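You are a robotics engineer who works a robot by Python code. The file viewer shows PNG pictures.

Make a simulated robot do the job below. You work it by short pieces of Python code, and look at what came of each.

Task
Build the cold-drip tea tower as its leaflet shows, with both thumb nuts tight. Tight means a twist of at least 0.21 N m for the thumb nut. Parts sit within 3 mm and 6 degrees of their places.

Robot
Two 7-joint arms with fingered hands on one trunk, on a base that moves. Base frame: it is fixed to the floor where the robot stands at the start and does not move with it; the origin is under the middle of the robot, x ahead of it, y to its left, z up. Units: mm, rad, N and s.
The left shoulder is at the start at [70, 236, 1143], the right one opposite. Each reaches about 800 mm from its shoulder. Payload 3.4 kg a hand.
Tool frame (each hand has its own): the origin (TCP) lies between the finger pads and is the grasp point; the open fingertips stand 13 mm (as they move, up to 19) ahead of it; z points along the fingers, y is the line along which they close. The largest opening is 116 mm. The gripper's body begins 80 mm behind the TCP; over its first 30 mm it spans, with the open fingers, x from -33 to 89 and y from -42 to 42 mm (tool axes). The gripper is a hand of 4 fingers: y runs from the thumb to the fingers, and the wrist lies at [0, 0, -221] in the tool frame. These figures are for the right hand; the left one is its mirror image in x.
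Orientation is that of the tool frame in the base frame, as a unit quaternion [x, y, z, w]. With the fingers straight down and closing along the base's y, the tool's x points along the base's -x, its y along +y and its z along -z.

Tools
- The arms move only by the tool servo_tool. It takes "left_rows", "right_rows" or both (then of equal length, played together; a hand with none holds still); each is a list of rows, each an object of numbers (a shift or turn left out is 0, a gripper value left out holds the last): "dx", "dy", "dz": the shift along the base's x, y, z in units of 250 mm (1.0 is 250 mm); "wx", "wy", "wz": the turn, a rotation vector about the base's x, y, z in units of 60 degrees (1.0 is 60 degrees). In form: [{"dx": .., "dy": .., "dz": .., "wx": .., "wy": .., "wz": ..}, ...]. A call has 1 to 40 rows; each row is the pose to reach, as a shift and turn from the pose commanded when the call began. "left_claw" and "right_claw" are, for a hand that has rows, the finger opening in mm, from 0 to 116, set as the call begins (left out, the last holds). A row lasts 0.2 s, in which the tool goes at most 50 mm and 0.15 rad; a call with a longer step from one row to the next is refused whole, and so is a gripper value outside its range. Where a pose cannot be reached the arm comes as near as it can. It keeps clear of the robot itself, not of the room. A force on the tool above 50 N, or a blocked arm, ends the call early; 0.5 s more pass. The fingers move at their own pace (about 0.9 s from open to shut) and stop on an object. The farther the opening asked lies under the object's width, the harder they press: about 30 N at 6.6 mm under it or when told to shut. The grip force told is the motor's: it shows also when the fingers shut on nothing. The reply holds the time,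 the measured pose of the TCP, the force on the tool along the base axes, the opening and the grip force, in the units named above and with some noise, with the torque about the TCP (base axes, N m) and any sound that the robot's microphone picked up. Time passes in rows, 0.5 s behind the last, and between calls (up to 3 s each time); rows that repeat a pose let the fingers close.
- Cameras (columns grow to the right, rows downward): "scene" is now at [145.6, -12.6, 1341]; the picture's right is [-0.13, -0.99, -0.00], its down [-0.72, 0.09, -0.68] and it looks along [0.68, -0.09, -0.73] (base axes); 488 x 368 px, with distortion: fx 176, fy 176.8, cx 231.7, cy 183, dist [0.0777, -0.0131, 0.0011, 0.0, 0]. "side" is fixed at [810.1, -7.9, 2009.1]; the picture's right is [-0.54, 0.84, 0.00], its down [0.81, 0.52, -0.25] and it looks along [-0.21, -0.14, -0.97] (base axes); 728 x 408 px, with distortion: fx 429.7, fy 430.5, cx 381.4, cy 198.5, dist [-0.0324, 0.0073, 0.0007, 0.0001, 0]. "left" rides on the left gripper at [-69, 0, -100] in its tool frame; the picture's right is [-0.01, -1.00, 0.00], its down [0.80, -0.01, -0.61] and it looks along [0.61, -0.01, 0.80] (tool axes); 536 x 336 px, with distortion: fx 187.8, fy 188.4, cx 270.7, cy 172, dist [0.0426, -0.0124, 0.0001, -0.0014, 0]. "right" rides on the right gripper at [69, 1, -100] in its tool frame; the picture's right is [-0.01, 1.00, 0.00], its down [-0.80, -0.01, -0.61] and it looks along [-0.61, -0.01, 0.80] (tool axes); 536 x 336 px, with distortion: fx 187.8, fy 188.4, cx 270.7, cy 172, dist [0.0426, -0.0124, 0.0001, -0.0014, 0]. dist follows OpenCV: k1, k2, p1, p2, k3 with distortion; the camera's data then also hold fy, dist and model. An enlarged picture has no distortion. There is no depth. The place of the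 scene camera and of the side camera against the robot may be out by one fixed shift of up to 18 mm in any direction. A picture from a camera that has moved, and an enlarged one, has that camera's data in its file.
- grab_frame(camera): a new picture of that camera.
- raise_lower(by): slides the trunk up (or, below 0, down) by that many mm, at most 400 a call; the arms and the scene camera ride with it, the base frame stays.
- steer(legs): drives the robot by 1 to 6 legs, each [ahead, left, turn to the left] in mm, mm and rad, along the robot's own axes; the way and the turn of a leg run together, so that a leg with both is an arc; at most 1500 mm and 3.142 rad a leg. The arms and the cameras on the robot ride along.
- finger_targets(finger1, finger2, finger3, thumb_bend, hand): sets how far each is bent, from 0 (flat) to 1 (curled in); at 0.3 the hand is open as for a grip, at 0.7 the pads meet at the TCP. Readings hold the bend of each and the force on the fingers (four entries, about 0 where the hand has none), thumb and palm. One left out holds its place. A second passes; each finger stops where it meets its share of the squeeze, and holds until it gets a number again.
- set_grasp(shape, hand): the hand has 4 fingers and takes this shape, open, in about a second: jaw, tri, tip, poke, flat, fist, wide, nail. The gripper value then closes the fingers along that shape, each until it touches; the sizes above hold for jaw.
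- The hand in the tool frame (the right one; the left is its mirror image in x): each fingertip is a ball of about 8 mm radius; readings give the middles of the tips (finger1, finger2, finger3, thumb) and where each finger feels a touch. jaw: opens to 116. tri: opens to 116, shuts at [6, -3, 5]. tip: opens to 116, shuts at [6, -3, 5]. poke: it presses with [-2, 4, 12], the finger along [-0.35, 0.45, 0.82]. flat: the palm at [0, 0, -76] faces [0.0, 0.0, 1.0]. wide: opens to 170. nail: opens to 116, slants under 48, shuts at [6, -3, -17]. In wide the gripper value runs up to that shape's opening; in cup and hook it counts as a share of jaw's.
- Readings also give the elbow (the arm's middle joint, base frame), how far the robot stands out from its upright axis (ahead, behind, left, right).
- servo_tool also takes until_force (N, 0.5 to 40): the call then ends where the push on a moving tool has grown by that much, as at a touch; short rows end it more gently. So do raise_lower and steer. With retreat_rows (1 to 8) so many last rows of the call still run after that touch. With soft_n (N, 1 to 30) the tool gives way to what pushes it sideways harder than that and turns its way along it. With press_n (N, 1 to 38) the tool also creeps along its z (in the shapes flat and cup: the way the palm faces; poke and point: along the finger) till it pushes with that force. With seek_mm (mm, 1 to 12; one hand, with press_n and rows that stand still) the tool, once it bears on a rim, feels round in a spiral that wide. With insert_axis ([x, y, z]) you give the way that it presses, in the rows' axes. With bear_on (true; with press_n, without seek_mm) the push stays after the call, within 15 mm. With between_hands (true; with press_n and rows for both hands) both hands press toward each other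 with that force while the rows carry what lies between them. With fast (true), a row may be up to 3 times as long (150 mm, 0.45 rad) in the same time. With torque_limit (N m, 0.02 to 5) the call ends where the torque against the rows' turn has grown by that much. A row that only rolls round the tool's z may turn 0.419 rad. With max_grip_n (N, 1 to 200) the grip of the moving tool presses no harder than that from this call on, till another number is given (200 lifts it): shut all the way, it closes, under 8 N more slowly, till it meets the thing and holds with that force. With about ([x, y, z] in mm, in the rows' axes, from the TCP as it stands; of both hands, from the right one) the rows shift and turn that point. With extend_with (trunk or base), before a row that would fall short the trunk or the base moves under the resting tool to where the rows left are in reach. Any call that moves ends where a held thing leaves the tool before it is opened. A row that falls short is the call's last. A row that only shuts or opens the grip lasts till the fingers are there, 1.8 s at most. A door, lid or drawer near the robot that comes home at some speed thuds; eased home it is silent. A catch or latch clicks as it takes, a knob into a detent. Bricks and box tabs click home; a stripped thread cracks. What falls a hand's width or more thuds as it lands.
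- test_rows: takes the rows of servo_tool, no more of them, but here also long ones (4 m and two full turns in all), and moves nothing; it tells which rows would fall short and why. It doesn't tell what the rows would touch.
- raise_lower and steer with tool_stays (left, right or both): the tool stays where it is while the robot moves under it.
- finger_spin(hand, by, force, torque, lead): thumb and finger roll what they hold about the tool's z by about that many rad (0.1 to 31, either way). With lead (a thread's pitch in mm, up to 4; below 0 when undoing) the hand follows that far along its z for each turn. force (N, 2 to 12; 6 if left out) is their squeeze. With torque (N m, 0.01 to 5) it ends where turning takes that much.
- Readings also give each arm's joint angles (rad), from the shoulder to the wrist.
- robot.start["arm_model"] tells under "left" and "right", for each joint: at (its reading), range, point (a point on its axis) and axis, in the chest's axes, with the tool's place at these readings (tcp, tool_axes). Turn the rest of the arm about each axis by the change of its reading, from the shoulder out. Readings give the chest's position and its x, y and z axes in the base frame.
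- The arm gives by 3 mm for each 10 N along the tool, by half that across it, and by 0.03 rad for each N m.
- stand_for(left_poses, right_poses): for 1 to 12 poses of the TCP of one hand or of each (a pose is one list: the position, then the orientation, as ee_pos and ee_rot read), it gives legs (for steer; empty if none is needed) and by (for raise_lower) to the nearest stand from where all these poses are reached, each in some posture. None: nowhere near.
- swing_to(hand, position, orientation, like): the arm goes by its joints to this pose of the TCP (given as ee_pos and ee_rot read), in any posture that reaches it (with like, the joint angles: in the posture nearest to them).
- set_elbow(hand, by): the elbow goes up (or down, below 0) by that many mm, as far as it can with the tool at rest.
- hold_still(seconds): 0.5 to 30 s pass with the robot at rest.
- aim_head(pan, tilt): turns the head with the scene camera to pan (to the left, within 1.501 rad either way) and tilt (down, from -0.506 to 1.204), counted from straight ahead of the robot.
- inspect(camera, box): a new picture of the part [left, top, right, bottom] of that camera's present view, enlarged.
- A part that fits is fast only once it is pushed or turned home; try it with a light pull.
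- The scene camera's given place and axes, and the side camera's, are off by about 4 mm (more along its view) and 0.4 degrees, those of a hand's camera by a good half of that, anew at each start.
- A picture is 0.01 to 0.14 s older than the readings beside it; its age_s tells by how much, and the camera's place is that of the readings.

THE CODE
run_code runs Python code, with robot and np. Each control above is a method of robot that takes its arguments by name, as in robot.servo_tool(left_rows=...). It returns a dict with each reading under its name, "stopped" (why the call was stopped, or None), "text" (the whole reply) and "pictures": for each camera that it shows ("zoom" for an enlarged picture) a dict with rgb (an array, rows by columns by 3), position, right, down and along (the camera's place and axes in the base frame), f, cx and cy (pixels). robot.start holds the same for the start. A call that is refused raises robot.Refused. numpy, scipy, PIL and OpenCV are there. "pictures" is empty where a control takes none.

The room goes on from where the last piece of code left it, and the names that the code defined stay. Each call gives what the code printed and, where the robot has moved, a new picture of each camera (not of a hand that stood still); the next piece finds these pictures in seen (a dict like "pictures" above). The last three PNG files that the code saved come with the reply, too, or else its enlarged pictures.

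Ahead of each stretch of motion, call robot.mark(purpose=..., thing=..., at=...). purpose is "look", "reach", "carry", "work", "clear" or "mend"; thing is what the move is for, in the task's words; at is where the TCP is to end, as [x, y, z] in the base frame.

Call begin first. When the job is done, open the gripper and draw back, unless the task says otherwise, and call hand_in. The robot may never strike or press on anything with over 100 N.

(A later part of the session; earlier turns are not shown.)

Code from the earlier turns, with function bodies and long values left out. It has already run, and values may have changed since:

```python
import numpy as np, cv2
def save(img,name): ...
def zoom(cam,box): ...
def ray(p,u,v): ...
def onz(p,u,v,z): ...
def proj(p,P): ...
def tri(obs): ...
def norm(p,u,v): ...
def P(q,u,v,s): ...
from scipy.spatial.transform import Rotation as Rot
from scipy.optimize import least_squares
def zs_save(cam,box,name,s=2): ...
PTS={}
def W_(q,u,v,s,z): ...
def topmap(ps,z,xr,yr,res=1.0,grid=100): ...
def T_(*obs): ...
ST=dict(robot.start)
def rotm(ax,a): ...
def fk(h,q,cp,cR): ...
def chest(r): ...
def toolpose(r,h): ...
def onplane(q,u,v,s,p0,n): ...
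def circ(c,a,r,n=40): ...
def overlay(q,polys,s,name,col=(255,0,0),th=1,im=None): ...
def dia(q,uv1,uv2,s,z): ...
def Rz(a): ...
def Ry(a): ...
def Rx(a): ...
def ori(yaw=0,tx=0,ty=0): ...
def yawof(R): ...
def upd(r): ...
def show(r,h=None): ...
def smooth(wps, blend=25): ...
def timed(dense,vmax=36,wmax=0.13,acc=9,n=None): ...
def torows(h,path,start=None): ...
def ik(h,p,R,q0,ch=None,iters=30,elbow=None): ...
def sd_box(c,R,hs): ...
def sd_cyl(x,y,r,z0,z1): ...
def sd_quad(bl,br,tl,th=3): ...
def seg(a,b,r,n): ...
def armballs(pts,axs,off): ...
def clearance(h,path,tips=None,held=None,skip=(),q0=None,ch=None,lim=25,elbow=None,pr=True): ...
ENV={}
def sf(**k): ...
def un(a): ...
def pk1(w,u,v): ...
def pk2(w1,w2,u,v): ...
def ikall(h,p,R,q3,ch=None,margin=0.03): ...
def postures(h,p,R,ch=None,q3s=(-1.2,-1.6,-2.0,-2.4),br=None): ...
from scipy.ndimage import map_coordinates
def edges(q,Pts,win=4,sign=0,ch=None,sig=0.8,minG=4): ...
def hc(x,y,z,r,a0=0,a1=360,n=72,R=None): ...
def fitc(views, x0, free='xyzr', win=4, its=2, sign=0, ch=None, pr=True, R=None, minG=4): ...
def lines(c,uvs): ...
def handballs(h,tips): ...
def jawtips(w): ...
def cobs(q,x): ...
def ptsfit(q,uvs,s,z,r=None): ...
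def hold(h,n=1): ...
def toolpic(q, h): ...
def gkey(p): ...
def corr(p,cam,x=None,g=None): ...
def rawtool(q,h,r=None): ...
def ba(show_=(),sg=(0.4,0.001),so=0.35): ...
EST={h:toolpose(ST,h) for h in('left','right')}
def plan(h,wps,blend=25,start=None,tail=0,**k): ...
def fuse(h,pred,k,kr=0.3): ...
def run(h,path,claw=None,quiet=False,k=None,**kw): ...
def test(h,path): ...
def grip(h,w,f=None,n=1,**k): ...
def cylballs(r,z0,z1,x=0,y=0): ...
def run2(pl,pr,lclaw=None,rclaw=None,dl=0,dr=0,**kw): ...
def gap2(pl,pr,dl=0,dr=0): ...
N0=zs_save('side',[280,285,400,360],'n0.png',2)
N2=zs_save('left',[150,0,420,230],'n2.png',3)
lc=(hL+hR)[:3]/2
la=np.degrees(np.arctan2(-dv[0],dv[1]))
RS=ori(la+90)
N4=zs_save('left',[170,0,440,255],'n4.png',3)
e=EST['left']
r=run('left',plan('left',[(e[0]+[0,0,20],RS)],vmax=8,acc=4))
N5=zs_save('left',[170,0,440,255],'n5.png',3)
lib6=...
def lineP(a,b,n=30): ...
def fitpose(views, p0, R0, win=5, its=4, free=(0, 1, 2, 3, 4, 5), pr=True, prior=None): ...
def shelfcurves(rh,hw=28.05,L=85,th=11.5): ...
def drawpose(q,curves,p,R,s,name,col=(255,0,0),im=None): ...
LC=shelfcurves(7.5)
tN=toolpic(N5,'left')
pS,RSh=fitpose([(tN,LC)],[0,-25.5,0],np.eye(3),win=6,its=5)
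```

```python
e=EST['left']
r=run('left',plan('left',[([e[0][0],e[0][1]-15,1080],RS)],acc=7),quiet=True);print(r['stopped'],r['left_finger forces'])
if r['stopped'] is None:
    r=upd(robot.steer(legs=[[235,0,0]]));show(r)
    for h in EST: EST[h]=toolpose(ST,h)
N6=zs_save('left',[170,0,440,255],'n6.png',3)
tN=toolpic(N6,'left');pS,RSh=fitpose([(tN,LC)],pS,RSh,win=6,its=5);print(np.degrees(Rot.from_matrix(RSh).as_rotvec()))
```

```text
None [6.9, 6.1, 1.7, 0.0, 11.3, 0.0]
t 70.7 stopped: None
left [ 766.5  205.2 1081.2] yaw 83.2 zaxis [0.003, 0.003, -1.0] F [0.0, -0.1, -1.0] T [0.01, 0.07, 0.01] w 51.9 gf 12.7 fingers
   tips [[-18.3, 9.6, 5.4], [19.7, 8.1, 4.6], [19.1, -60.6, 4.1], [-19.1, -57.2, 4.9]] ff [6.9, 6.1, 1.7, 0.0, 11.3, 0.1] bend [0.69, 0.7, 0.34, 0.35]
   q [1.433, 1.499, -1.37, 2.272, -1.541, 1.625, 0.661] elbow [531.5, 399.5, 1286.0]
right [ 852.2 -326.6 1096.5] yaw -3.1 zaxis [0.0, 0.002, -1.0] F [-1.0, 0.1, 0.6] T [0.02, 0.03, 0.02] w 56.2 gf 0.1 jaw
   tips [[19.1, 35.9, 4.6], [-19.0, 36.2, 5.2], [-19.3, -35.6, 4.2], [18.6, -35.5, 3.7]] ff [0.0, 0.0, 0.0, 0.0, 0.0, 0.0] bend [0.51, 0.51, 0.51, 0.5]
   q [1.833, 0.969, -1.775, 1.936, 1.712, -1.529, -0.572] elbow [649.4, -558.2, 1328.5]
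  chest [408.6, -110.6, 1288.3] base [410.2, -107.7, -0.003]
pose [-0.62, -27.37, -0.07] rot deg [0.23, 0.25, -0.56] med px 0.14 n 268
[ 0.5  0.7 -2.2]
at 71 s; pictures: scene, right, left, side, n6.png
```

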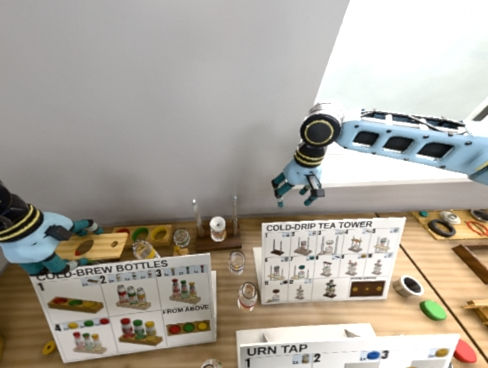

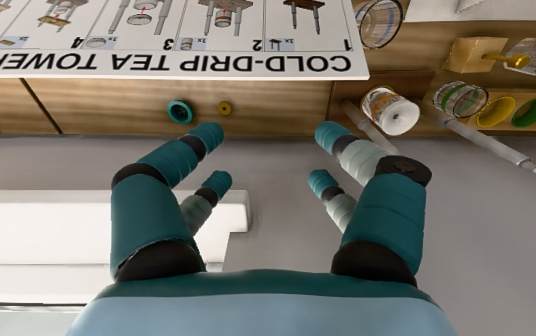

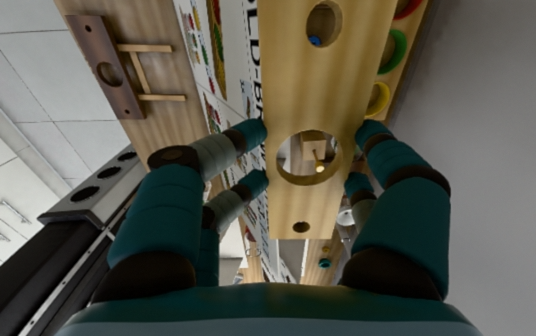

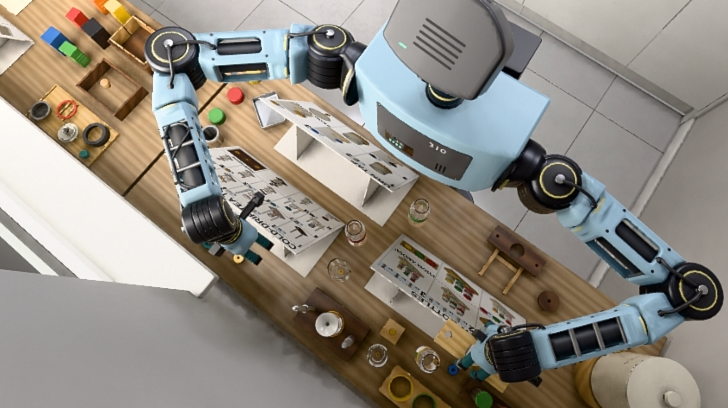

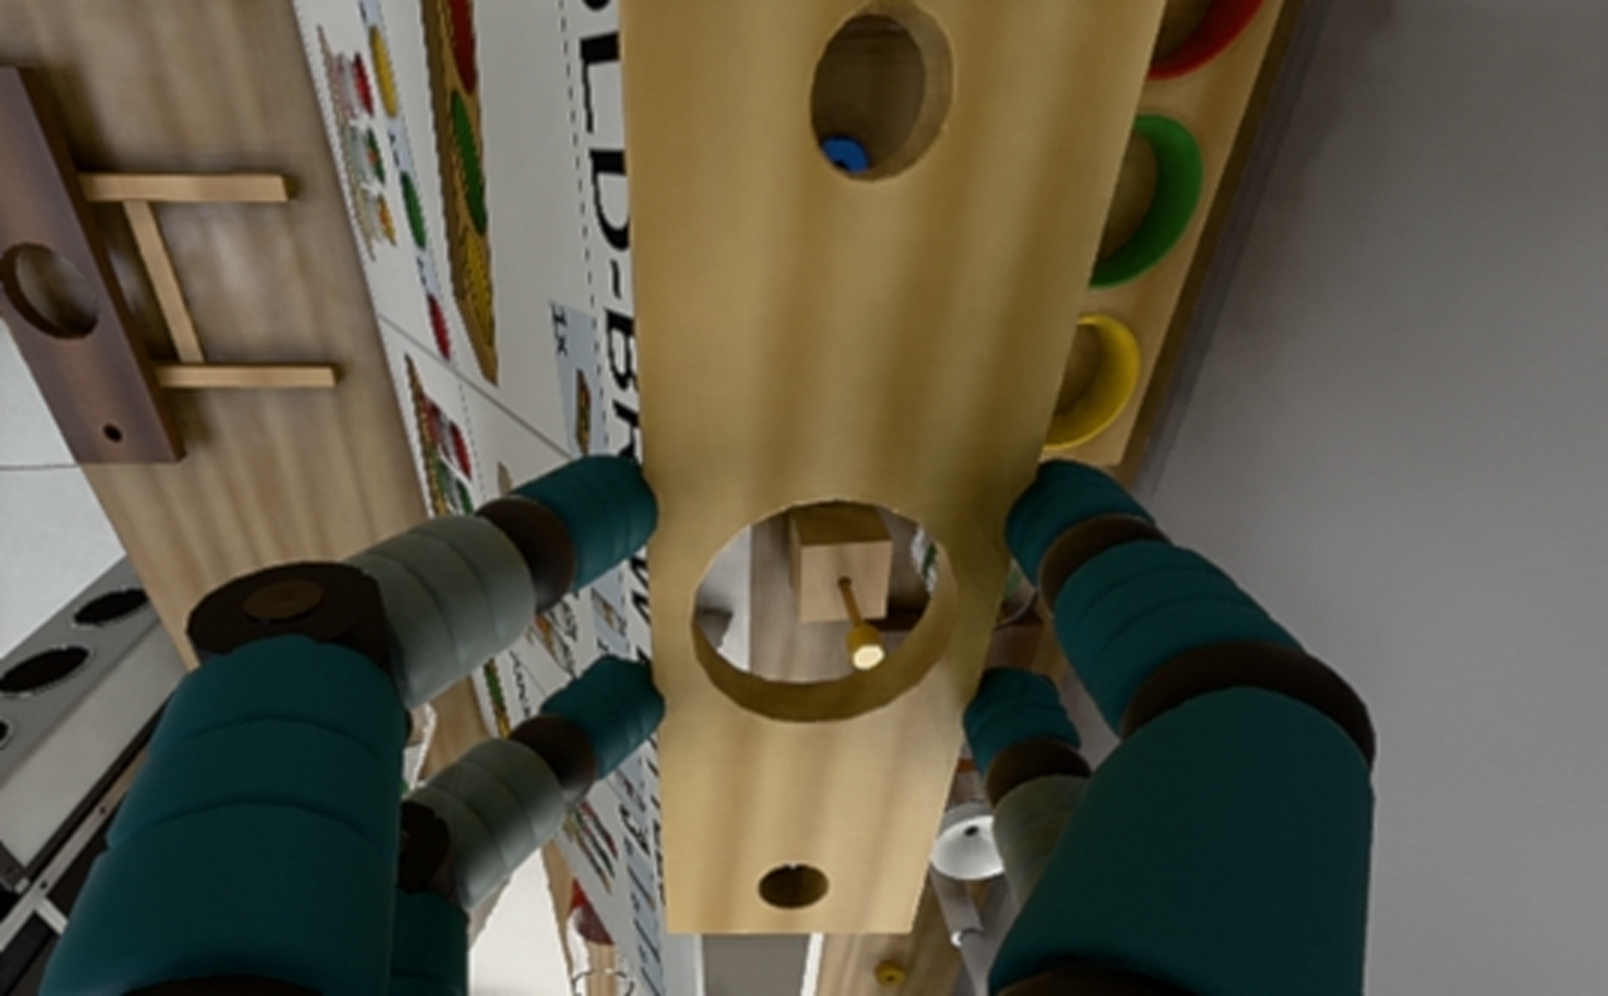

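```python
for n in ['postR top','postR sh2','postR sh1','postL top','postL sh2','postL sh1']: print(n,PTS[n])
PR=(PTS['postR top']+PTS['postR sh2'])[:2]/2;PL=(PTS['postL top']+PTS['postL sh2'])[:2]/2;TW=(PR+PL)/2;ty=np.degrees(np.arctan2(-(PL-PR)[0],(PL-PR)[1]));print(TW,ty)
def toolfor(pdes,Rdes,pS,RS_): R=Rdes@RS_.T;return np.array(pdes,float)-R@pS,R
RShy=Rz(np.degrees(Rot.from_matrix(RSh).as_rotvec()[2]))
pt,Rt=toolfor([*TW,1061],ori(ty+90),pS,RShy)
del ENV['light']
sb=[[x,y-27,6,5.5] for x in np.linspace(-80,80,17) for y in(-23,23)]
pl=plan('left',[(pt+[0,0,20],Rt,15),(pt,Rt)],acc=6,vmax=32,tail=1)
clearance('left',pl,held=sb);gap2(pl,[EST['right']])
r=run('left',pl)
O1=zs_save('left',[170,0,440,255],'o1.png',3)
O2=zs_save('scene',[170,165,270,260],'o2.png',3)
O3=zs_save('right',[370,90,536,290],'o3.png',3)
```

```text
postR top [ 921.1 -175.3 1041.8]
postR sh2 [ 921.3 -176.  1015.2]
postR sh1 [ 920.2 -174.9  901.5]
postL top [ 927.7  -39.9 1042.4]
postL sh2 [ 928.7  -39.4 1017. ]
postL sh1 [927.8 -39.1 902.9]
[ 924.7 -107.7] -2.927950533912812
rows 17 ik err 0.0 q end [1.48, 0.24, -1.47, 1.39, -1.67, 1.63, 1.07] elbow [ 749.1  160.2 1266.2]
   [(13.9, 'held', 'postR', 16), (14.3, 'held', 'postL', 15)]
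gap between arms 108 at row 15
t 75.0 stopped: None
left [ 899.5 -106.3 1060.6] yaw 84.7 zaxis [-0.003, -0.003, -1.0] F [-0.4, 1.4, -1.0] T [0.02, 0.01, 0.02] w 51.7 gf 13.1 fingers
   tips [[-18.3, 9.6, 5.4], [19.7, 8.1, 4.6], [19.1, -60.6, 4.1], [-19.2, -56.9, 4.5]] ff [7.1, 5.7, 1.7, 0.0, 11.0, 0.0] bend [0.69, 0.7, 0.34, 0.35]
   q [1.48, 0.244, -1.461, 1.417, -1.67, 1.642, 1.079] elbow [750.1, 163.3, 1266.7]
  > left joints allow a turn about the tool's z of: [4.014, -1.92]
  chest [413.4, -110.6, 1285.2] base [410.3, -107.7, -0.003]
  est [ 898.4 -106.1 1060.8]
at 75 s; pictures: scene, right, left, side, o1.png, o2.png, o3.png
```

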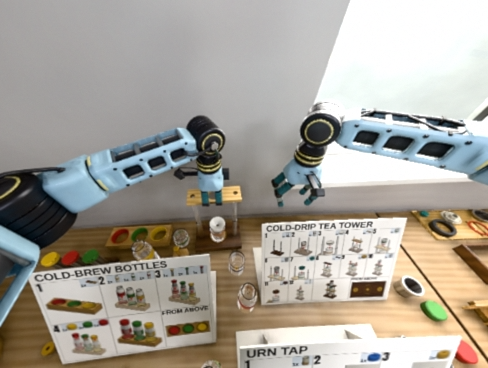

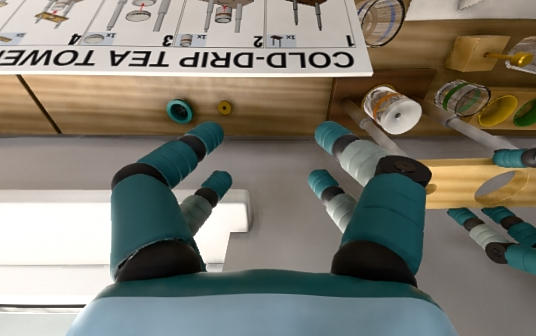

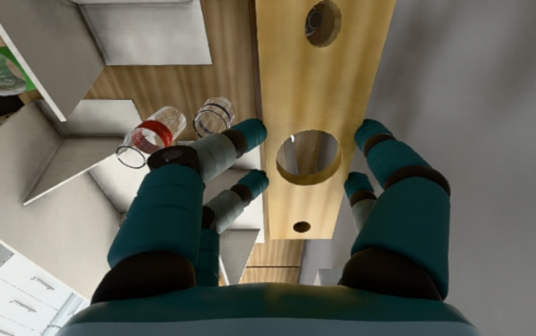

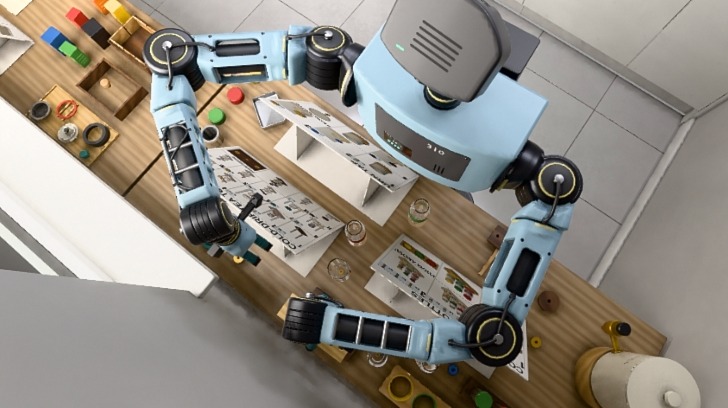

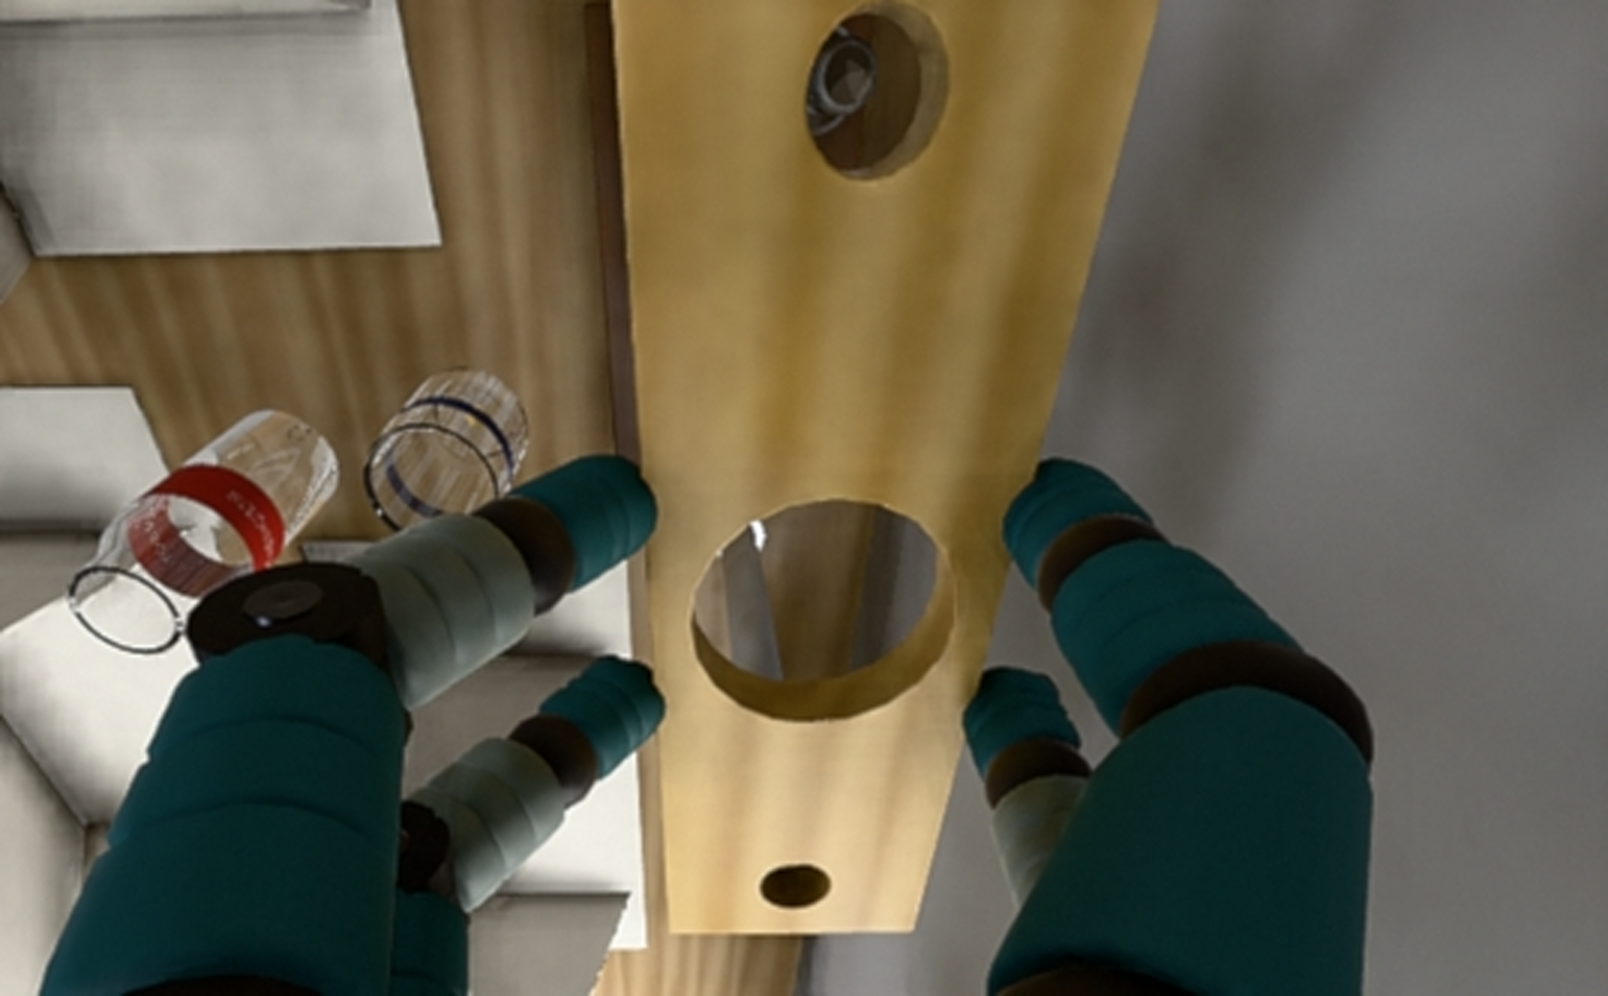

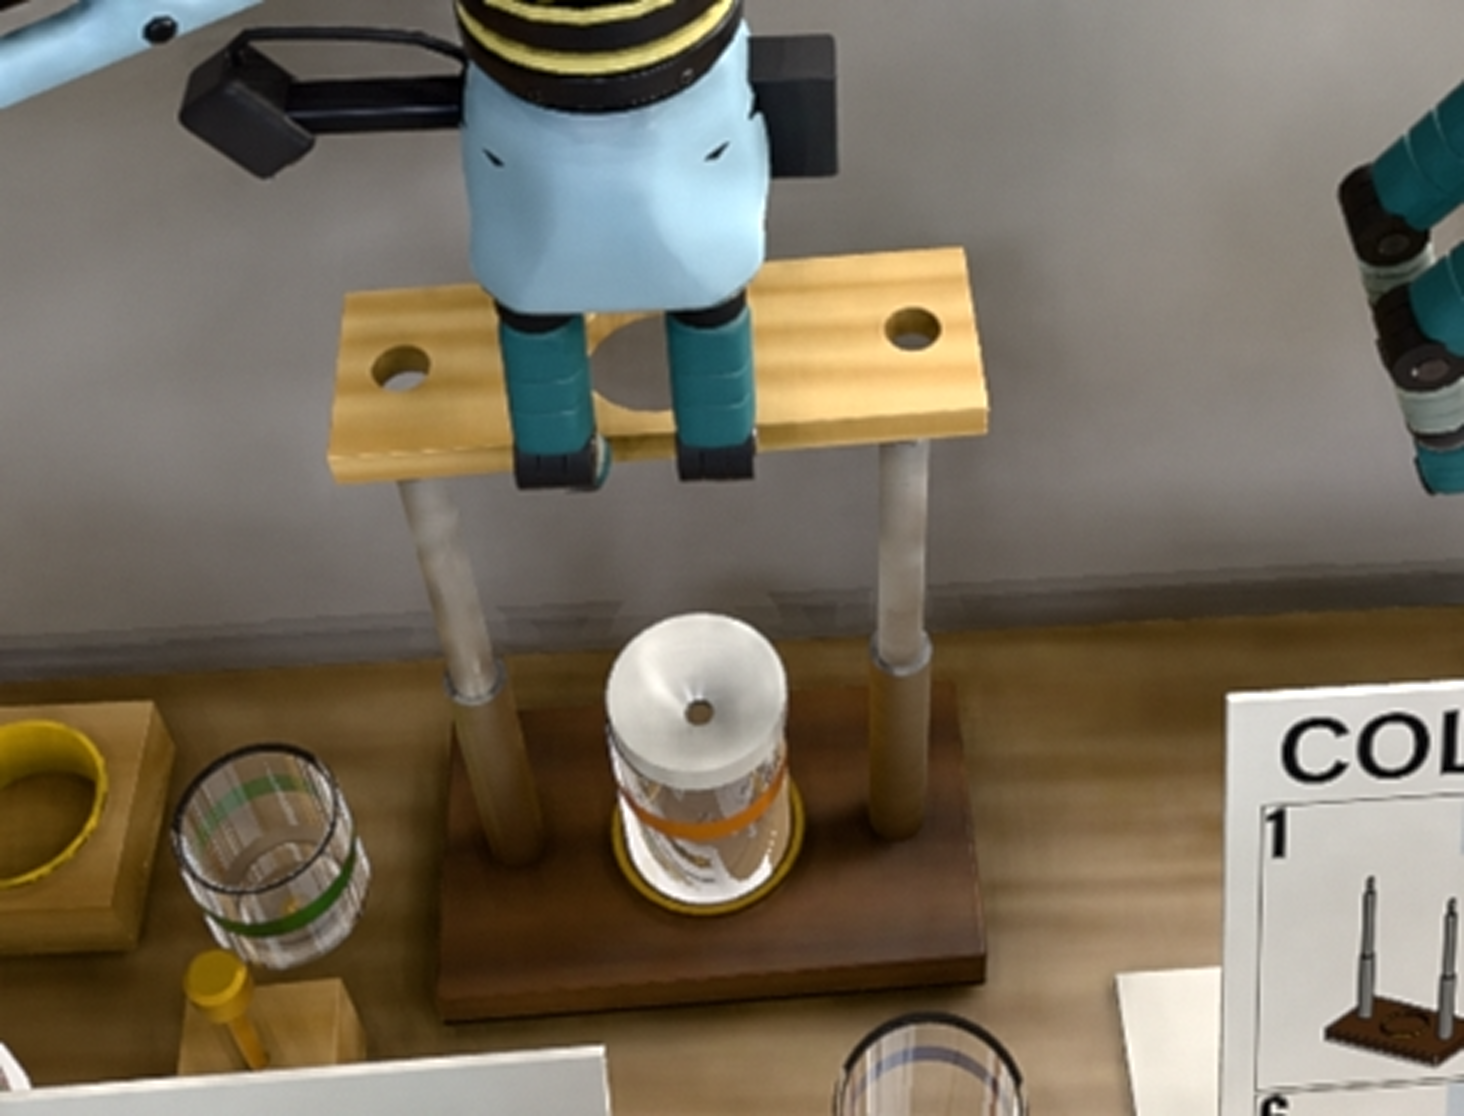

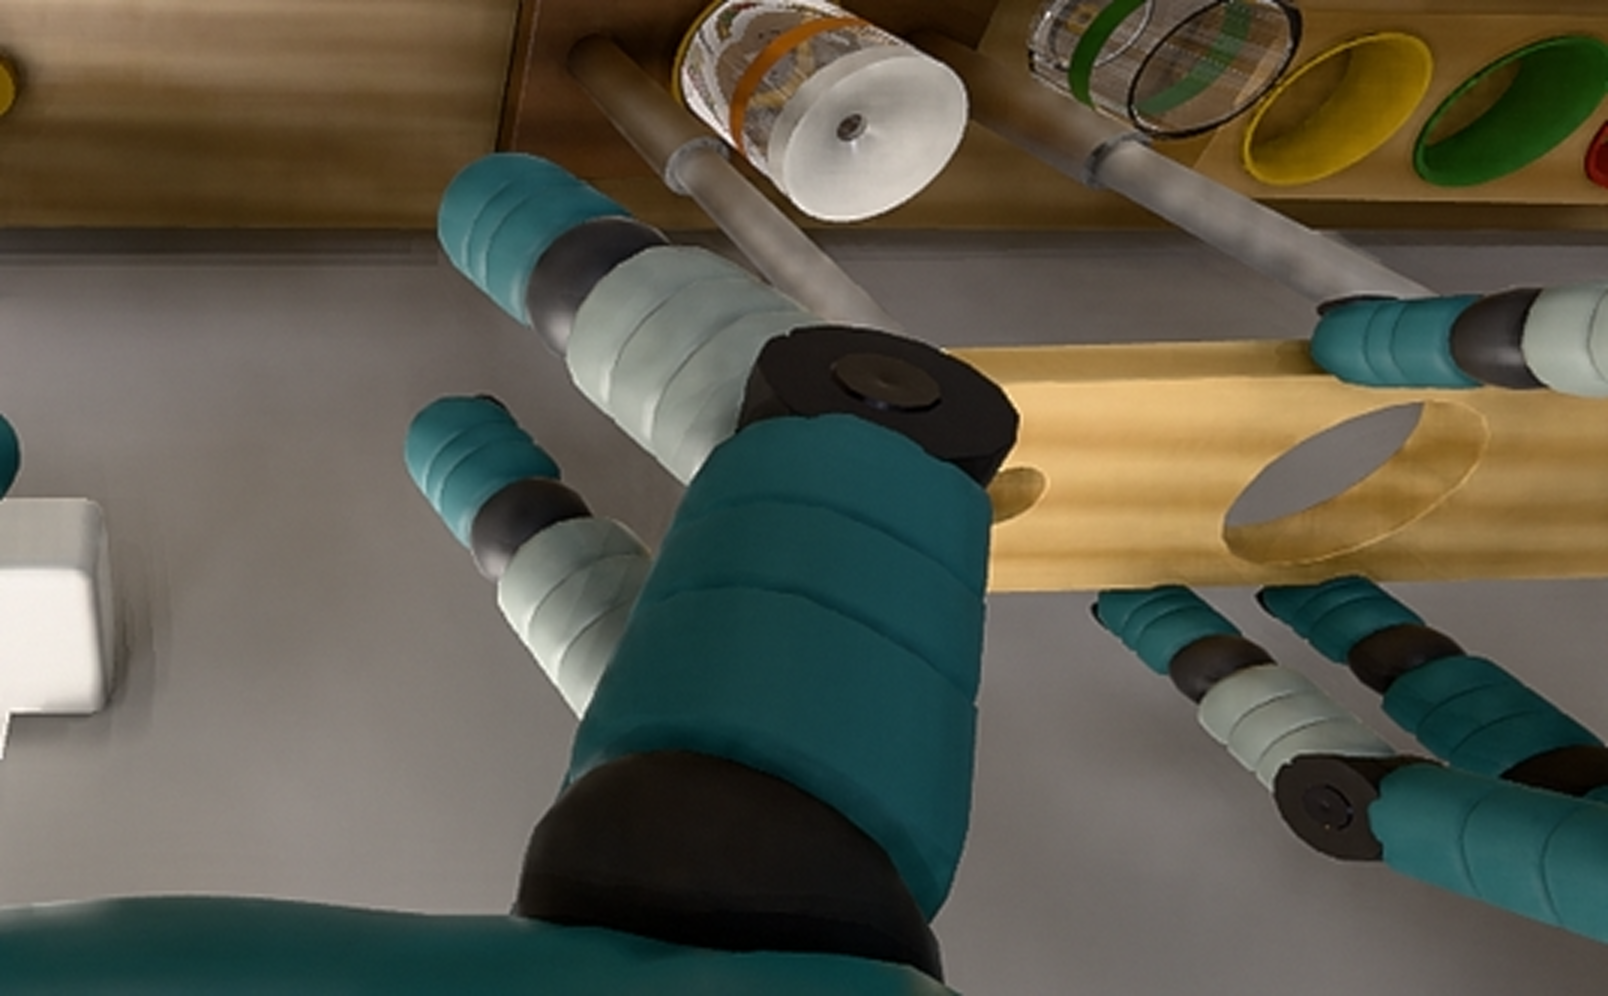

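```python
O4=zs_save('left',[275,0,365,56],'o4.png',3)
O5=zs_save('left',[262,120,352,190],'o5.png',3)
p,R=toolpose(ST,'left')
pw,Rw=fitpose([(O1,LC)],p+R@pS,R@RSh,win=6,its=5)
print('holes (bottom)',[ (pw+Rw@[s*68.15,0,11.5]).round(2).tolist() for s in(-1,1)],'z axis',Rw[:,2].round(4).tolist(),'yaw',yawof(Rw))
print('post L tip',W_(O1,844,76,3,1042.2))
O6=zs_save('side',[265,280,365,370],'o6.png',2)
print('scene holes',W_(O2,401,367,3,pw[2]),W_(O2,913,329,3,pw[2]),'sh1',W_(O2,473,681,3,902.5),W_(O2,900,652,3,902.5))
```

```text
pose [928.63, -106.97, 1060.83] rot deg [0.08, 0.19, 0.32] med px 0.17 n 286
holes (bottom) [[931.9, -39.07, 1048.36], [925.38, -175.2, 1050.3]] z axis [0.0007, -0.0143, -0.9999] yaw 87.2590998779686
post L tip [ 931.5  -36.7 1042.2]
scene holes [ 926.9  -42.  1060.8] [ 921.7 -177.4 1060.8] sh1 [927.  -38.4 902.5] [ 919.4 -174.5  902.5]
at 75 s; pictures: o4.png, o5.png, o6.png
```

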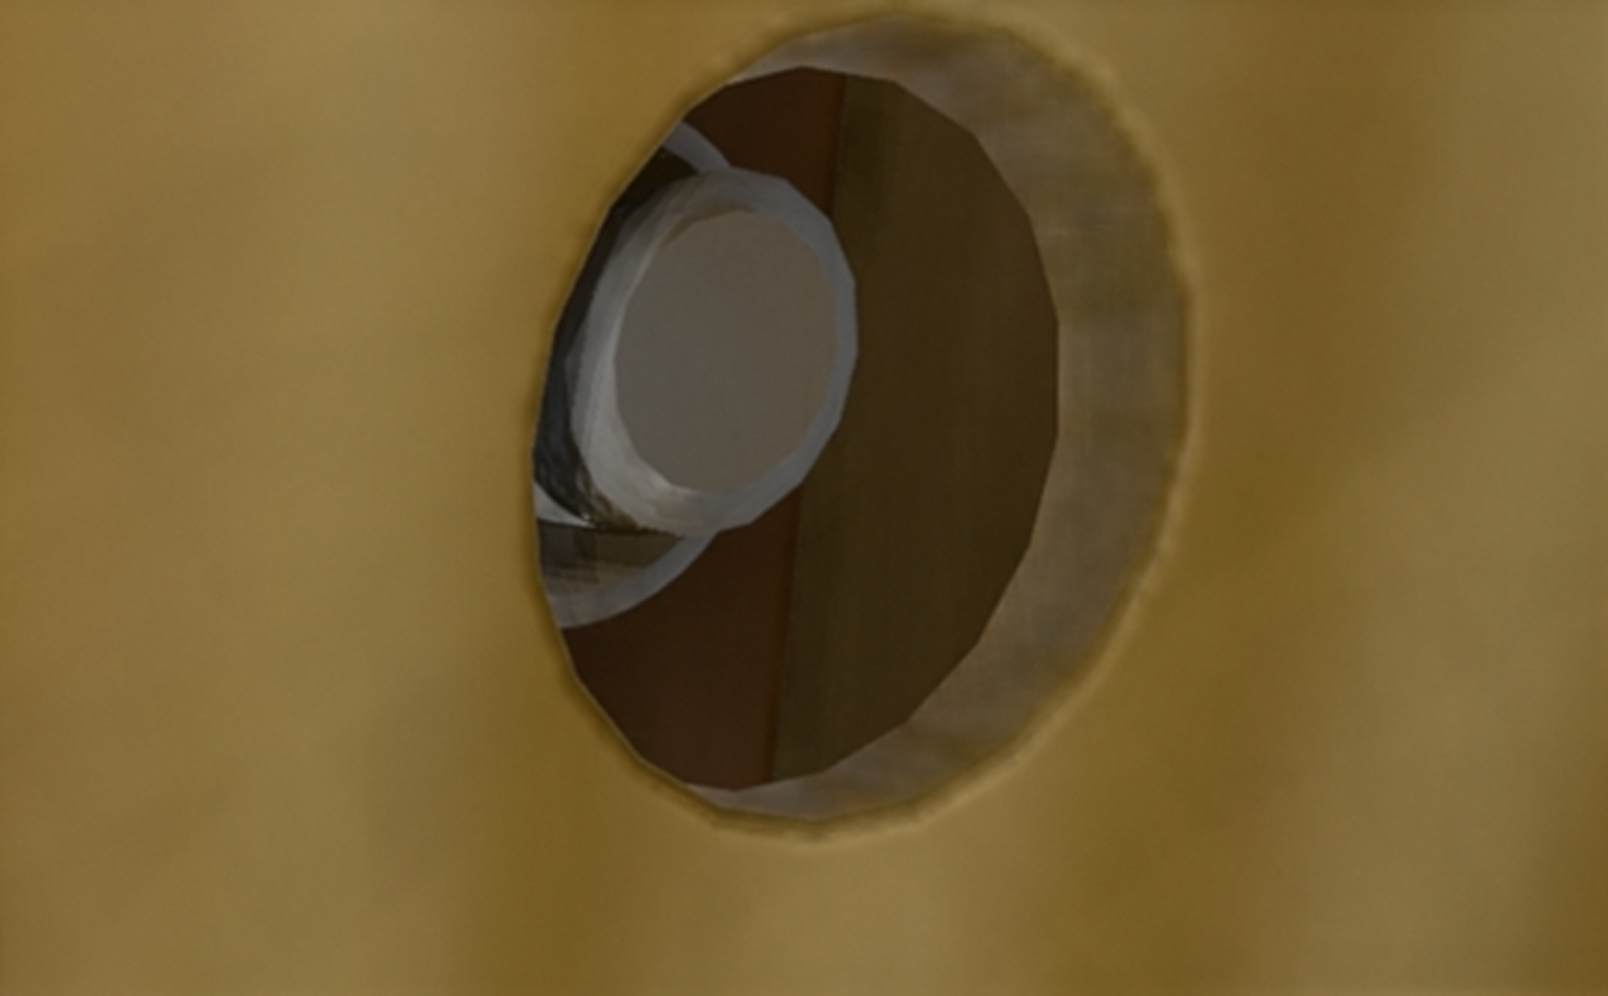

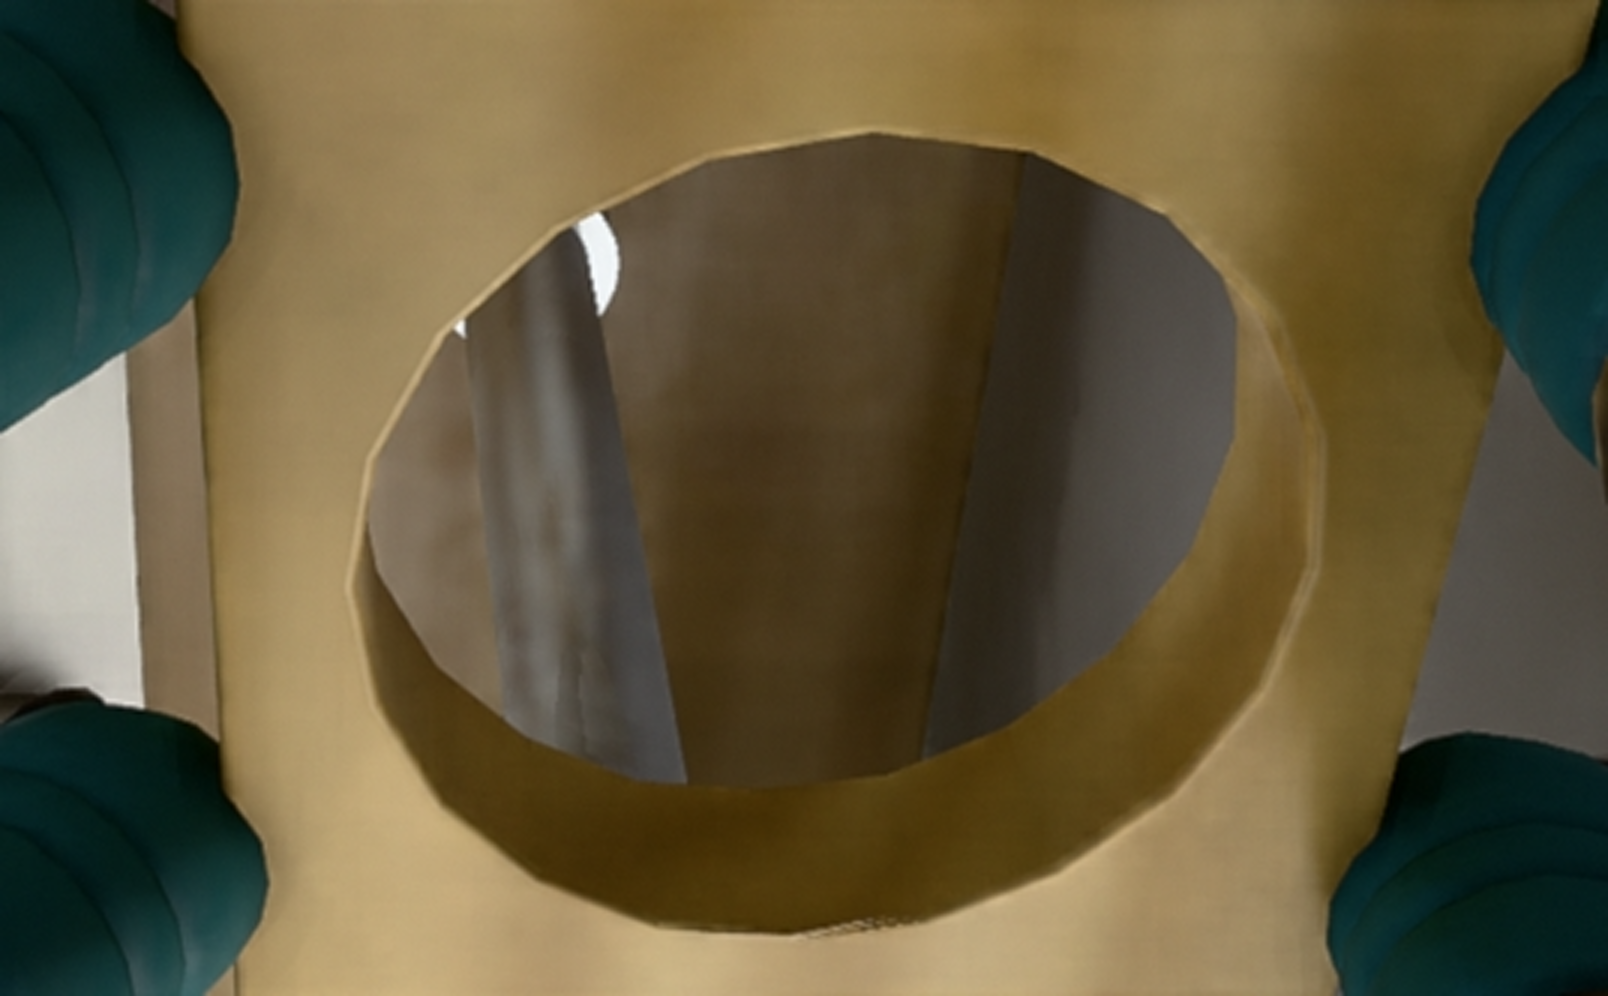

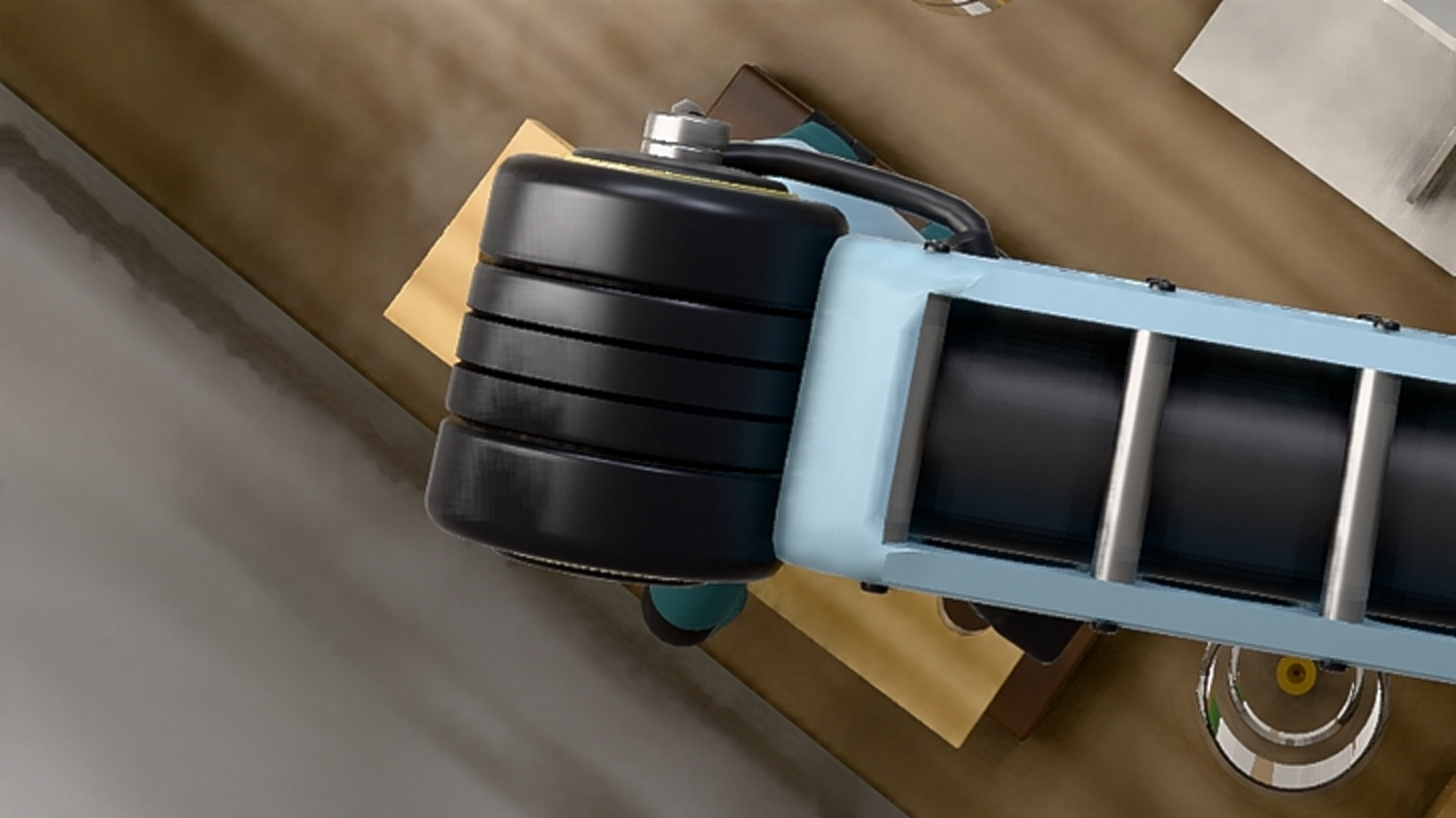

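```python
hw=28.05
cs=[lineP([85,-26,0],[85,26,0],25),lineP([84,-hw,0],[70,-hw,0],10),lineP([-84,-hw,0],[-35,-hw,0],30),lineP([-85,-26,0],[-85,-5,0],12),lineP([84,hw,0],[78,hw,0],5)]
ps,Rs_=fitpose([(O6,cs)],[925,-109.5,1061],Rw,win=8,its=5,free=(0,1,5))
drawpose(O6,cs,ps,Rs_,2,'o6.png')
print('side holes',[(ps+Rs_@[s*68.15,0,11.5]).round(2).tolist() for s in(-1,1)],yawof(Rs_))
tl=ptsfit(N0,[(765,645),(747,663),(765,681),(783,663)],2,1042.2);tr=ptsfit(N0,[(228,237),(210,255),(228,273),(246,255)],2,1042.2)
print('left cam: tip',ptsfit(O4,[(745,210),(838,320),(700,492),(615,350),(800,450),(650,245)],3,1042.2))
print('hole bottom',ptsfit(O4,[(805,66),(975,135),(1057,325),(1030,540),(905,720),(735,790)],3,1048.5))
c=corr(O5,'left')
for uv in [((466,340),(601,318)),((505,715),(687,780))]:
    a=[onplane(O5,*u,3,np.array([0,-172.8,0]),np.array([0.05,1,0])) for u in uv];print('post R',(a[0]+a[1])/2)
```

```text
pose [925.32, -109.25, 1061.0] rot deg [-0.0, 0.0, 0.14] med px 0.07 n 82
side holes [[928.42, -41.34, 1048.53], [922.24, -177.49, 1050.47]] 87.40258100420681
ptsfit [927.8, -39.7, 3.48] 0.09
ptsfit [920.88, -175.16, 3.59] 0.05
ptsfit [932.05, -36.72, 3.13] 0.17
left cam: tip [ 932.1  -36.7 1042.2    3.1]
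ptsfit [932.15, -38.79, 7.62] 0.02
hole bottom [ 932.2  -38.8 1048.5    7.6]
post R [ 927.9 -219.2  832.9]
post R [ 928.2 -219.2  927.7]
at 75 s; pictures: o6.png
```

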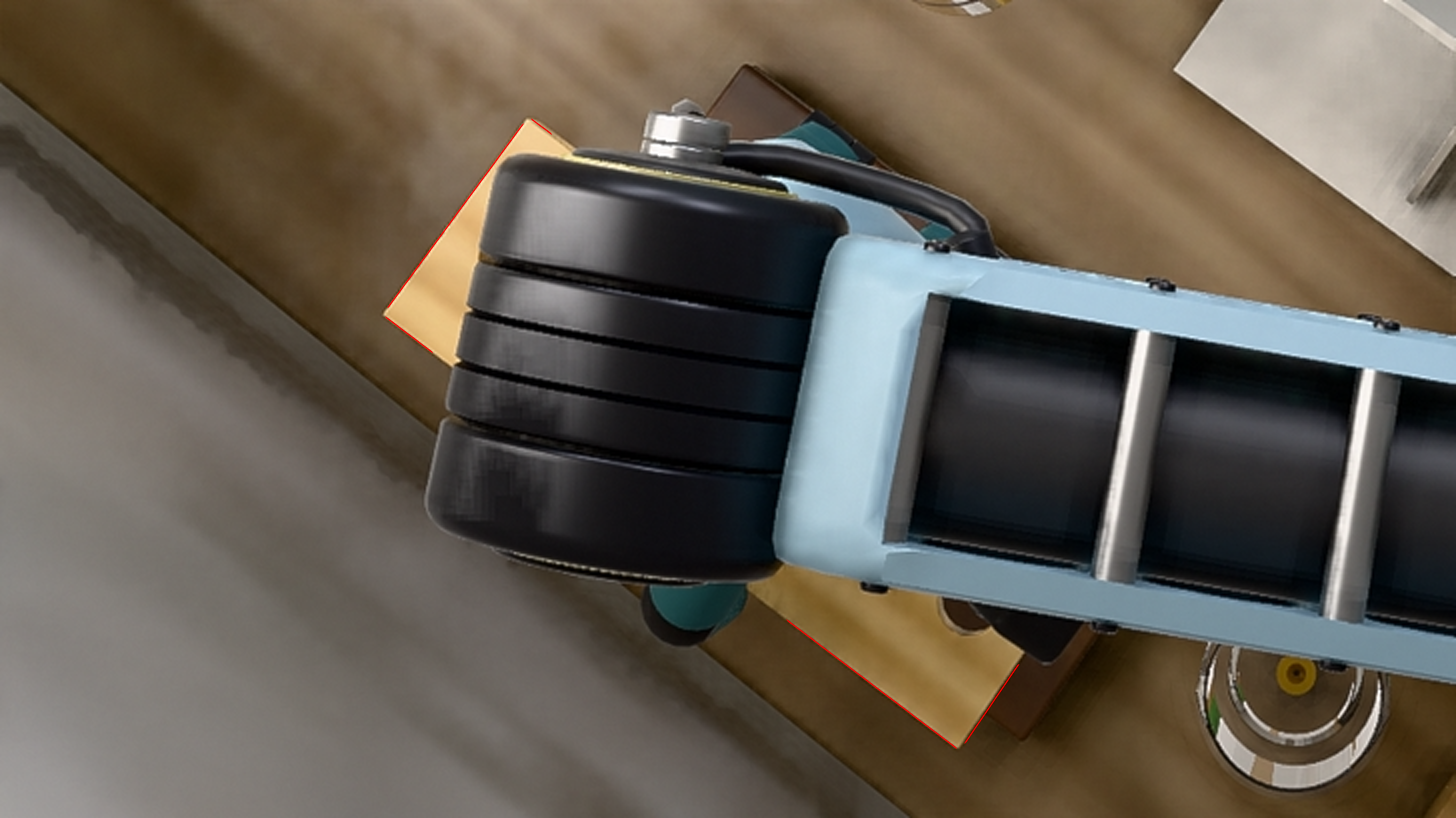

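```python
def adj(h,d=(0,0,0),yaw=0,about=None,R=None):
    p,R0=EST[h];M=Rz(yaw) if R is None else R
    if about is not None: p=np.array(about)+M@(p-about)
    return p+np.array(d,float),M@R0
p1,R1_=adj('left',(-0.7,2.0,0),-0.3,about=[925,-109,1061])
pl=plan('left',[(p1+[0,0,-6],R1_,3),(np.r_[p1[:2],1018],R1_)],vmax=4,acc=3)
print(len(pl))
r=run('left',pl,until_force=3)
O7=zs_save('left',[170,0,440,255],'o7.png',3)
O8=zs_save('scene',[180,175,260,250],'o8.png',3)
```

```text
12
t 77.8 stopped: None
left [ 900.  -103.4 1019.5] yaw 84.4 zaxis [-0.002, -0.004, -1.0] F [-1.0, 0.9, -0.4] T [-0.04, 0.02, -0.11] w 51.7 gf 13.6 fingers
   tips [[-18.3, 9.6, 5.4], [19.7, 8.1, 4.6], [19.1, -60.6, 4.1], [-19.2, -56.9, 4.5]] ff [6.9, 7.0, 1.5, 0.0, 11.0, 0.0] bend [0.69, 0.7, 0.34, 0.35]
   q [1.415, 0.251, -1.506, 1.412, -1.721, 1.569, 1.066] elbow [751.7, 164.9, 1245.9]
  > left joints allow a turn about the tool's z of: [4.014, -1.92]
  chest [413.1, -110.5, 1285.2] base [410.2, -107.7, -0.003]
  est [ 898.9 -103.7 1018.8]
at 78 s; pictures: scene, left, side, o7.png, o8.png
```

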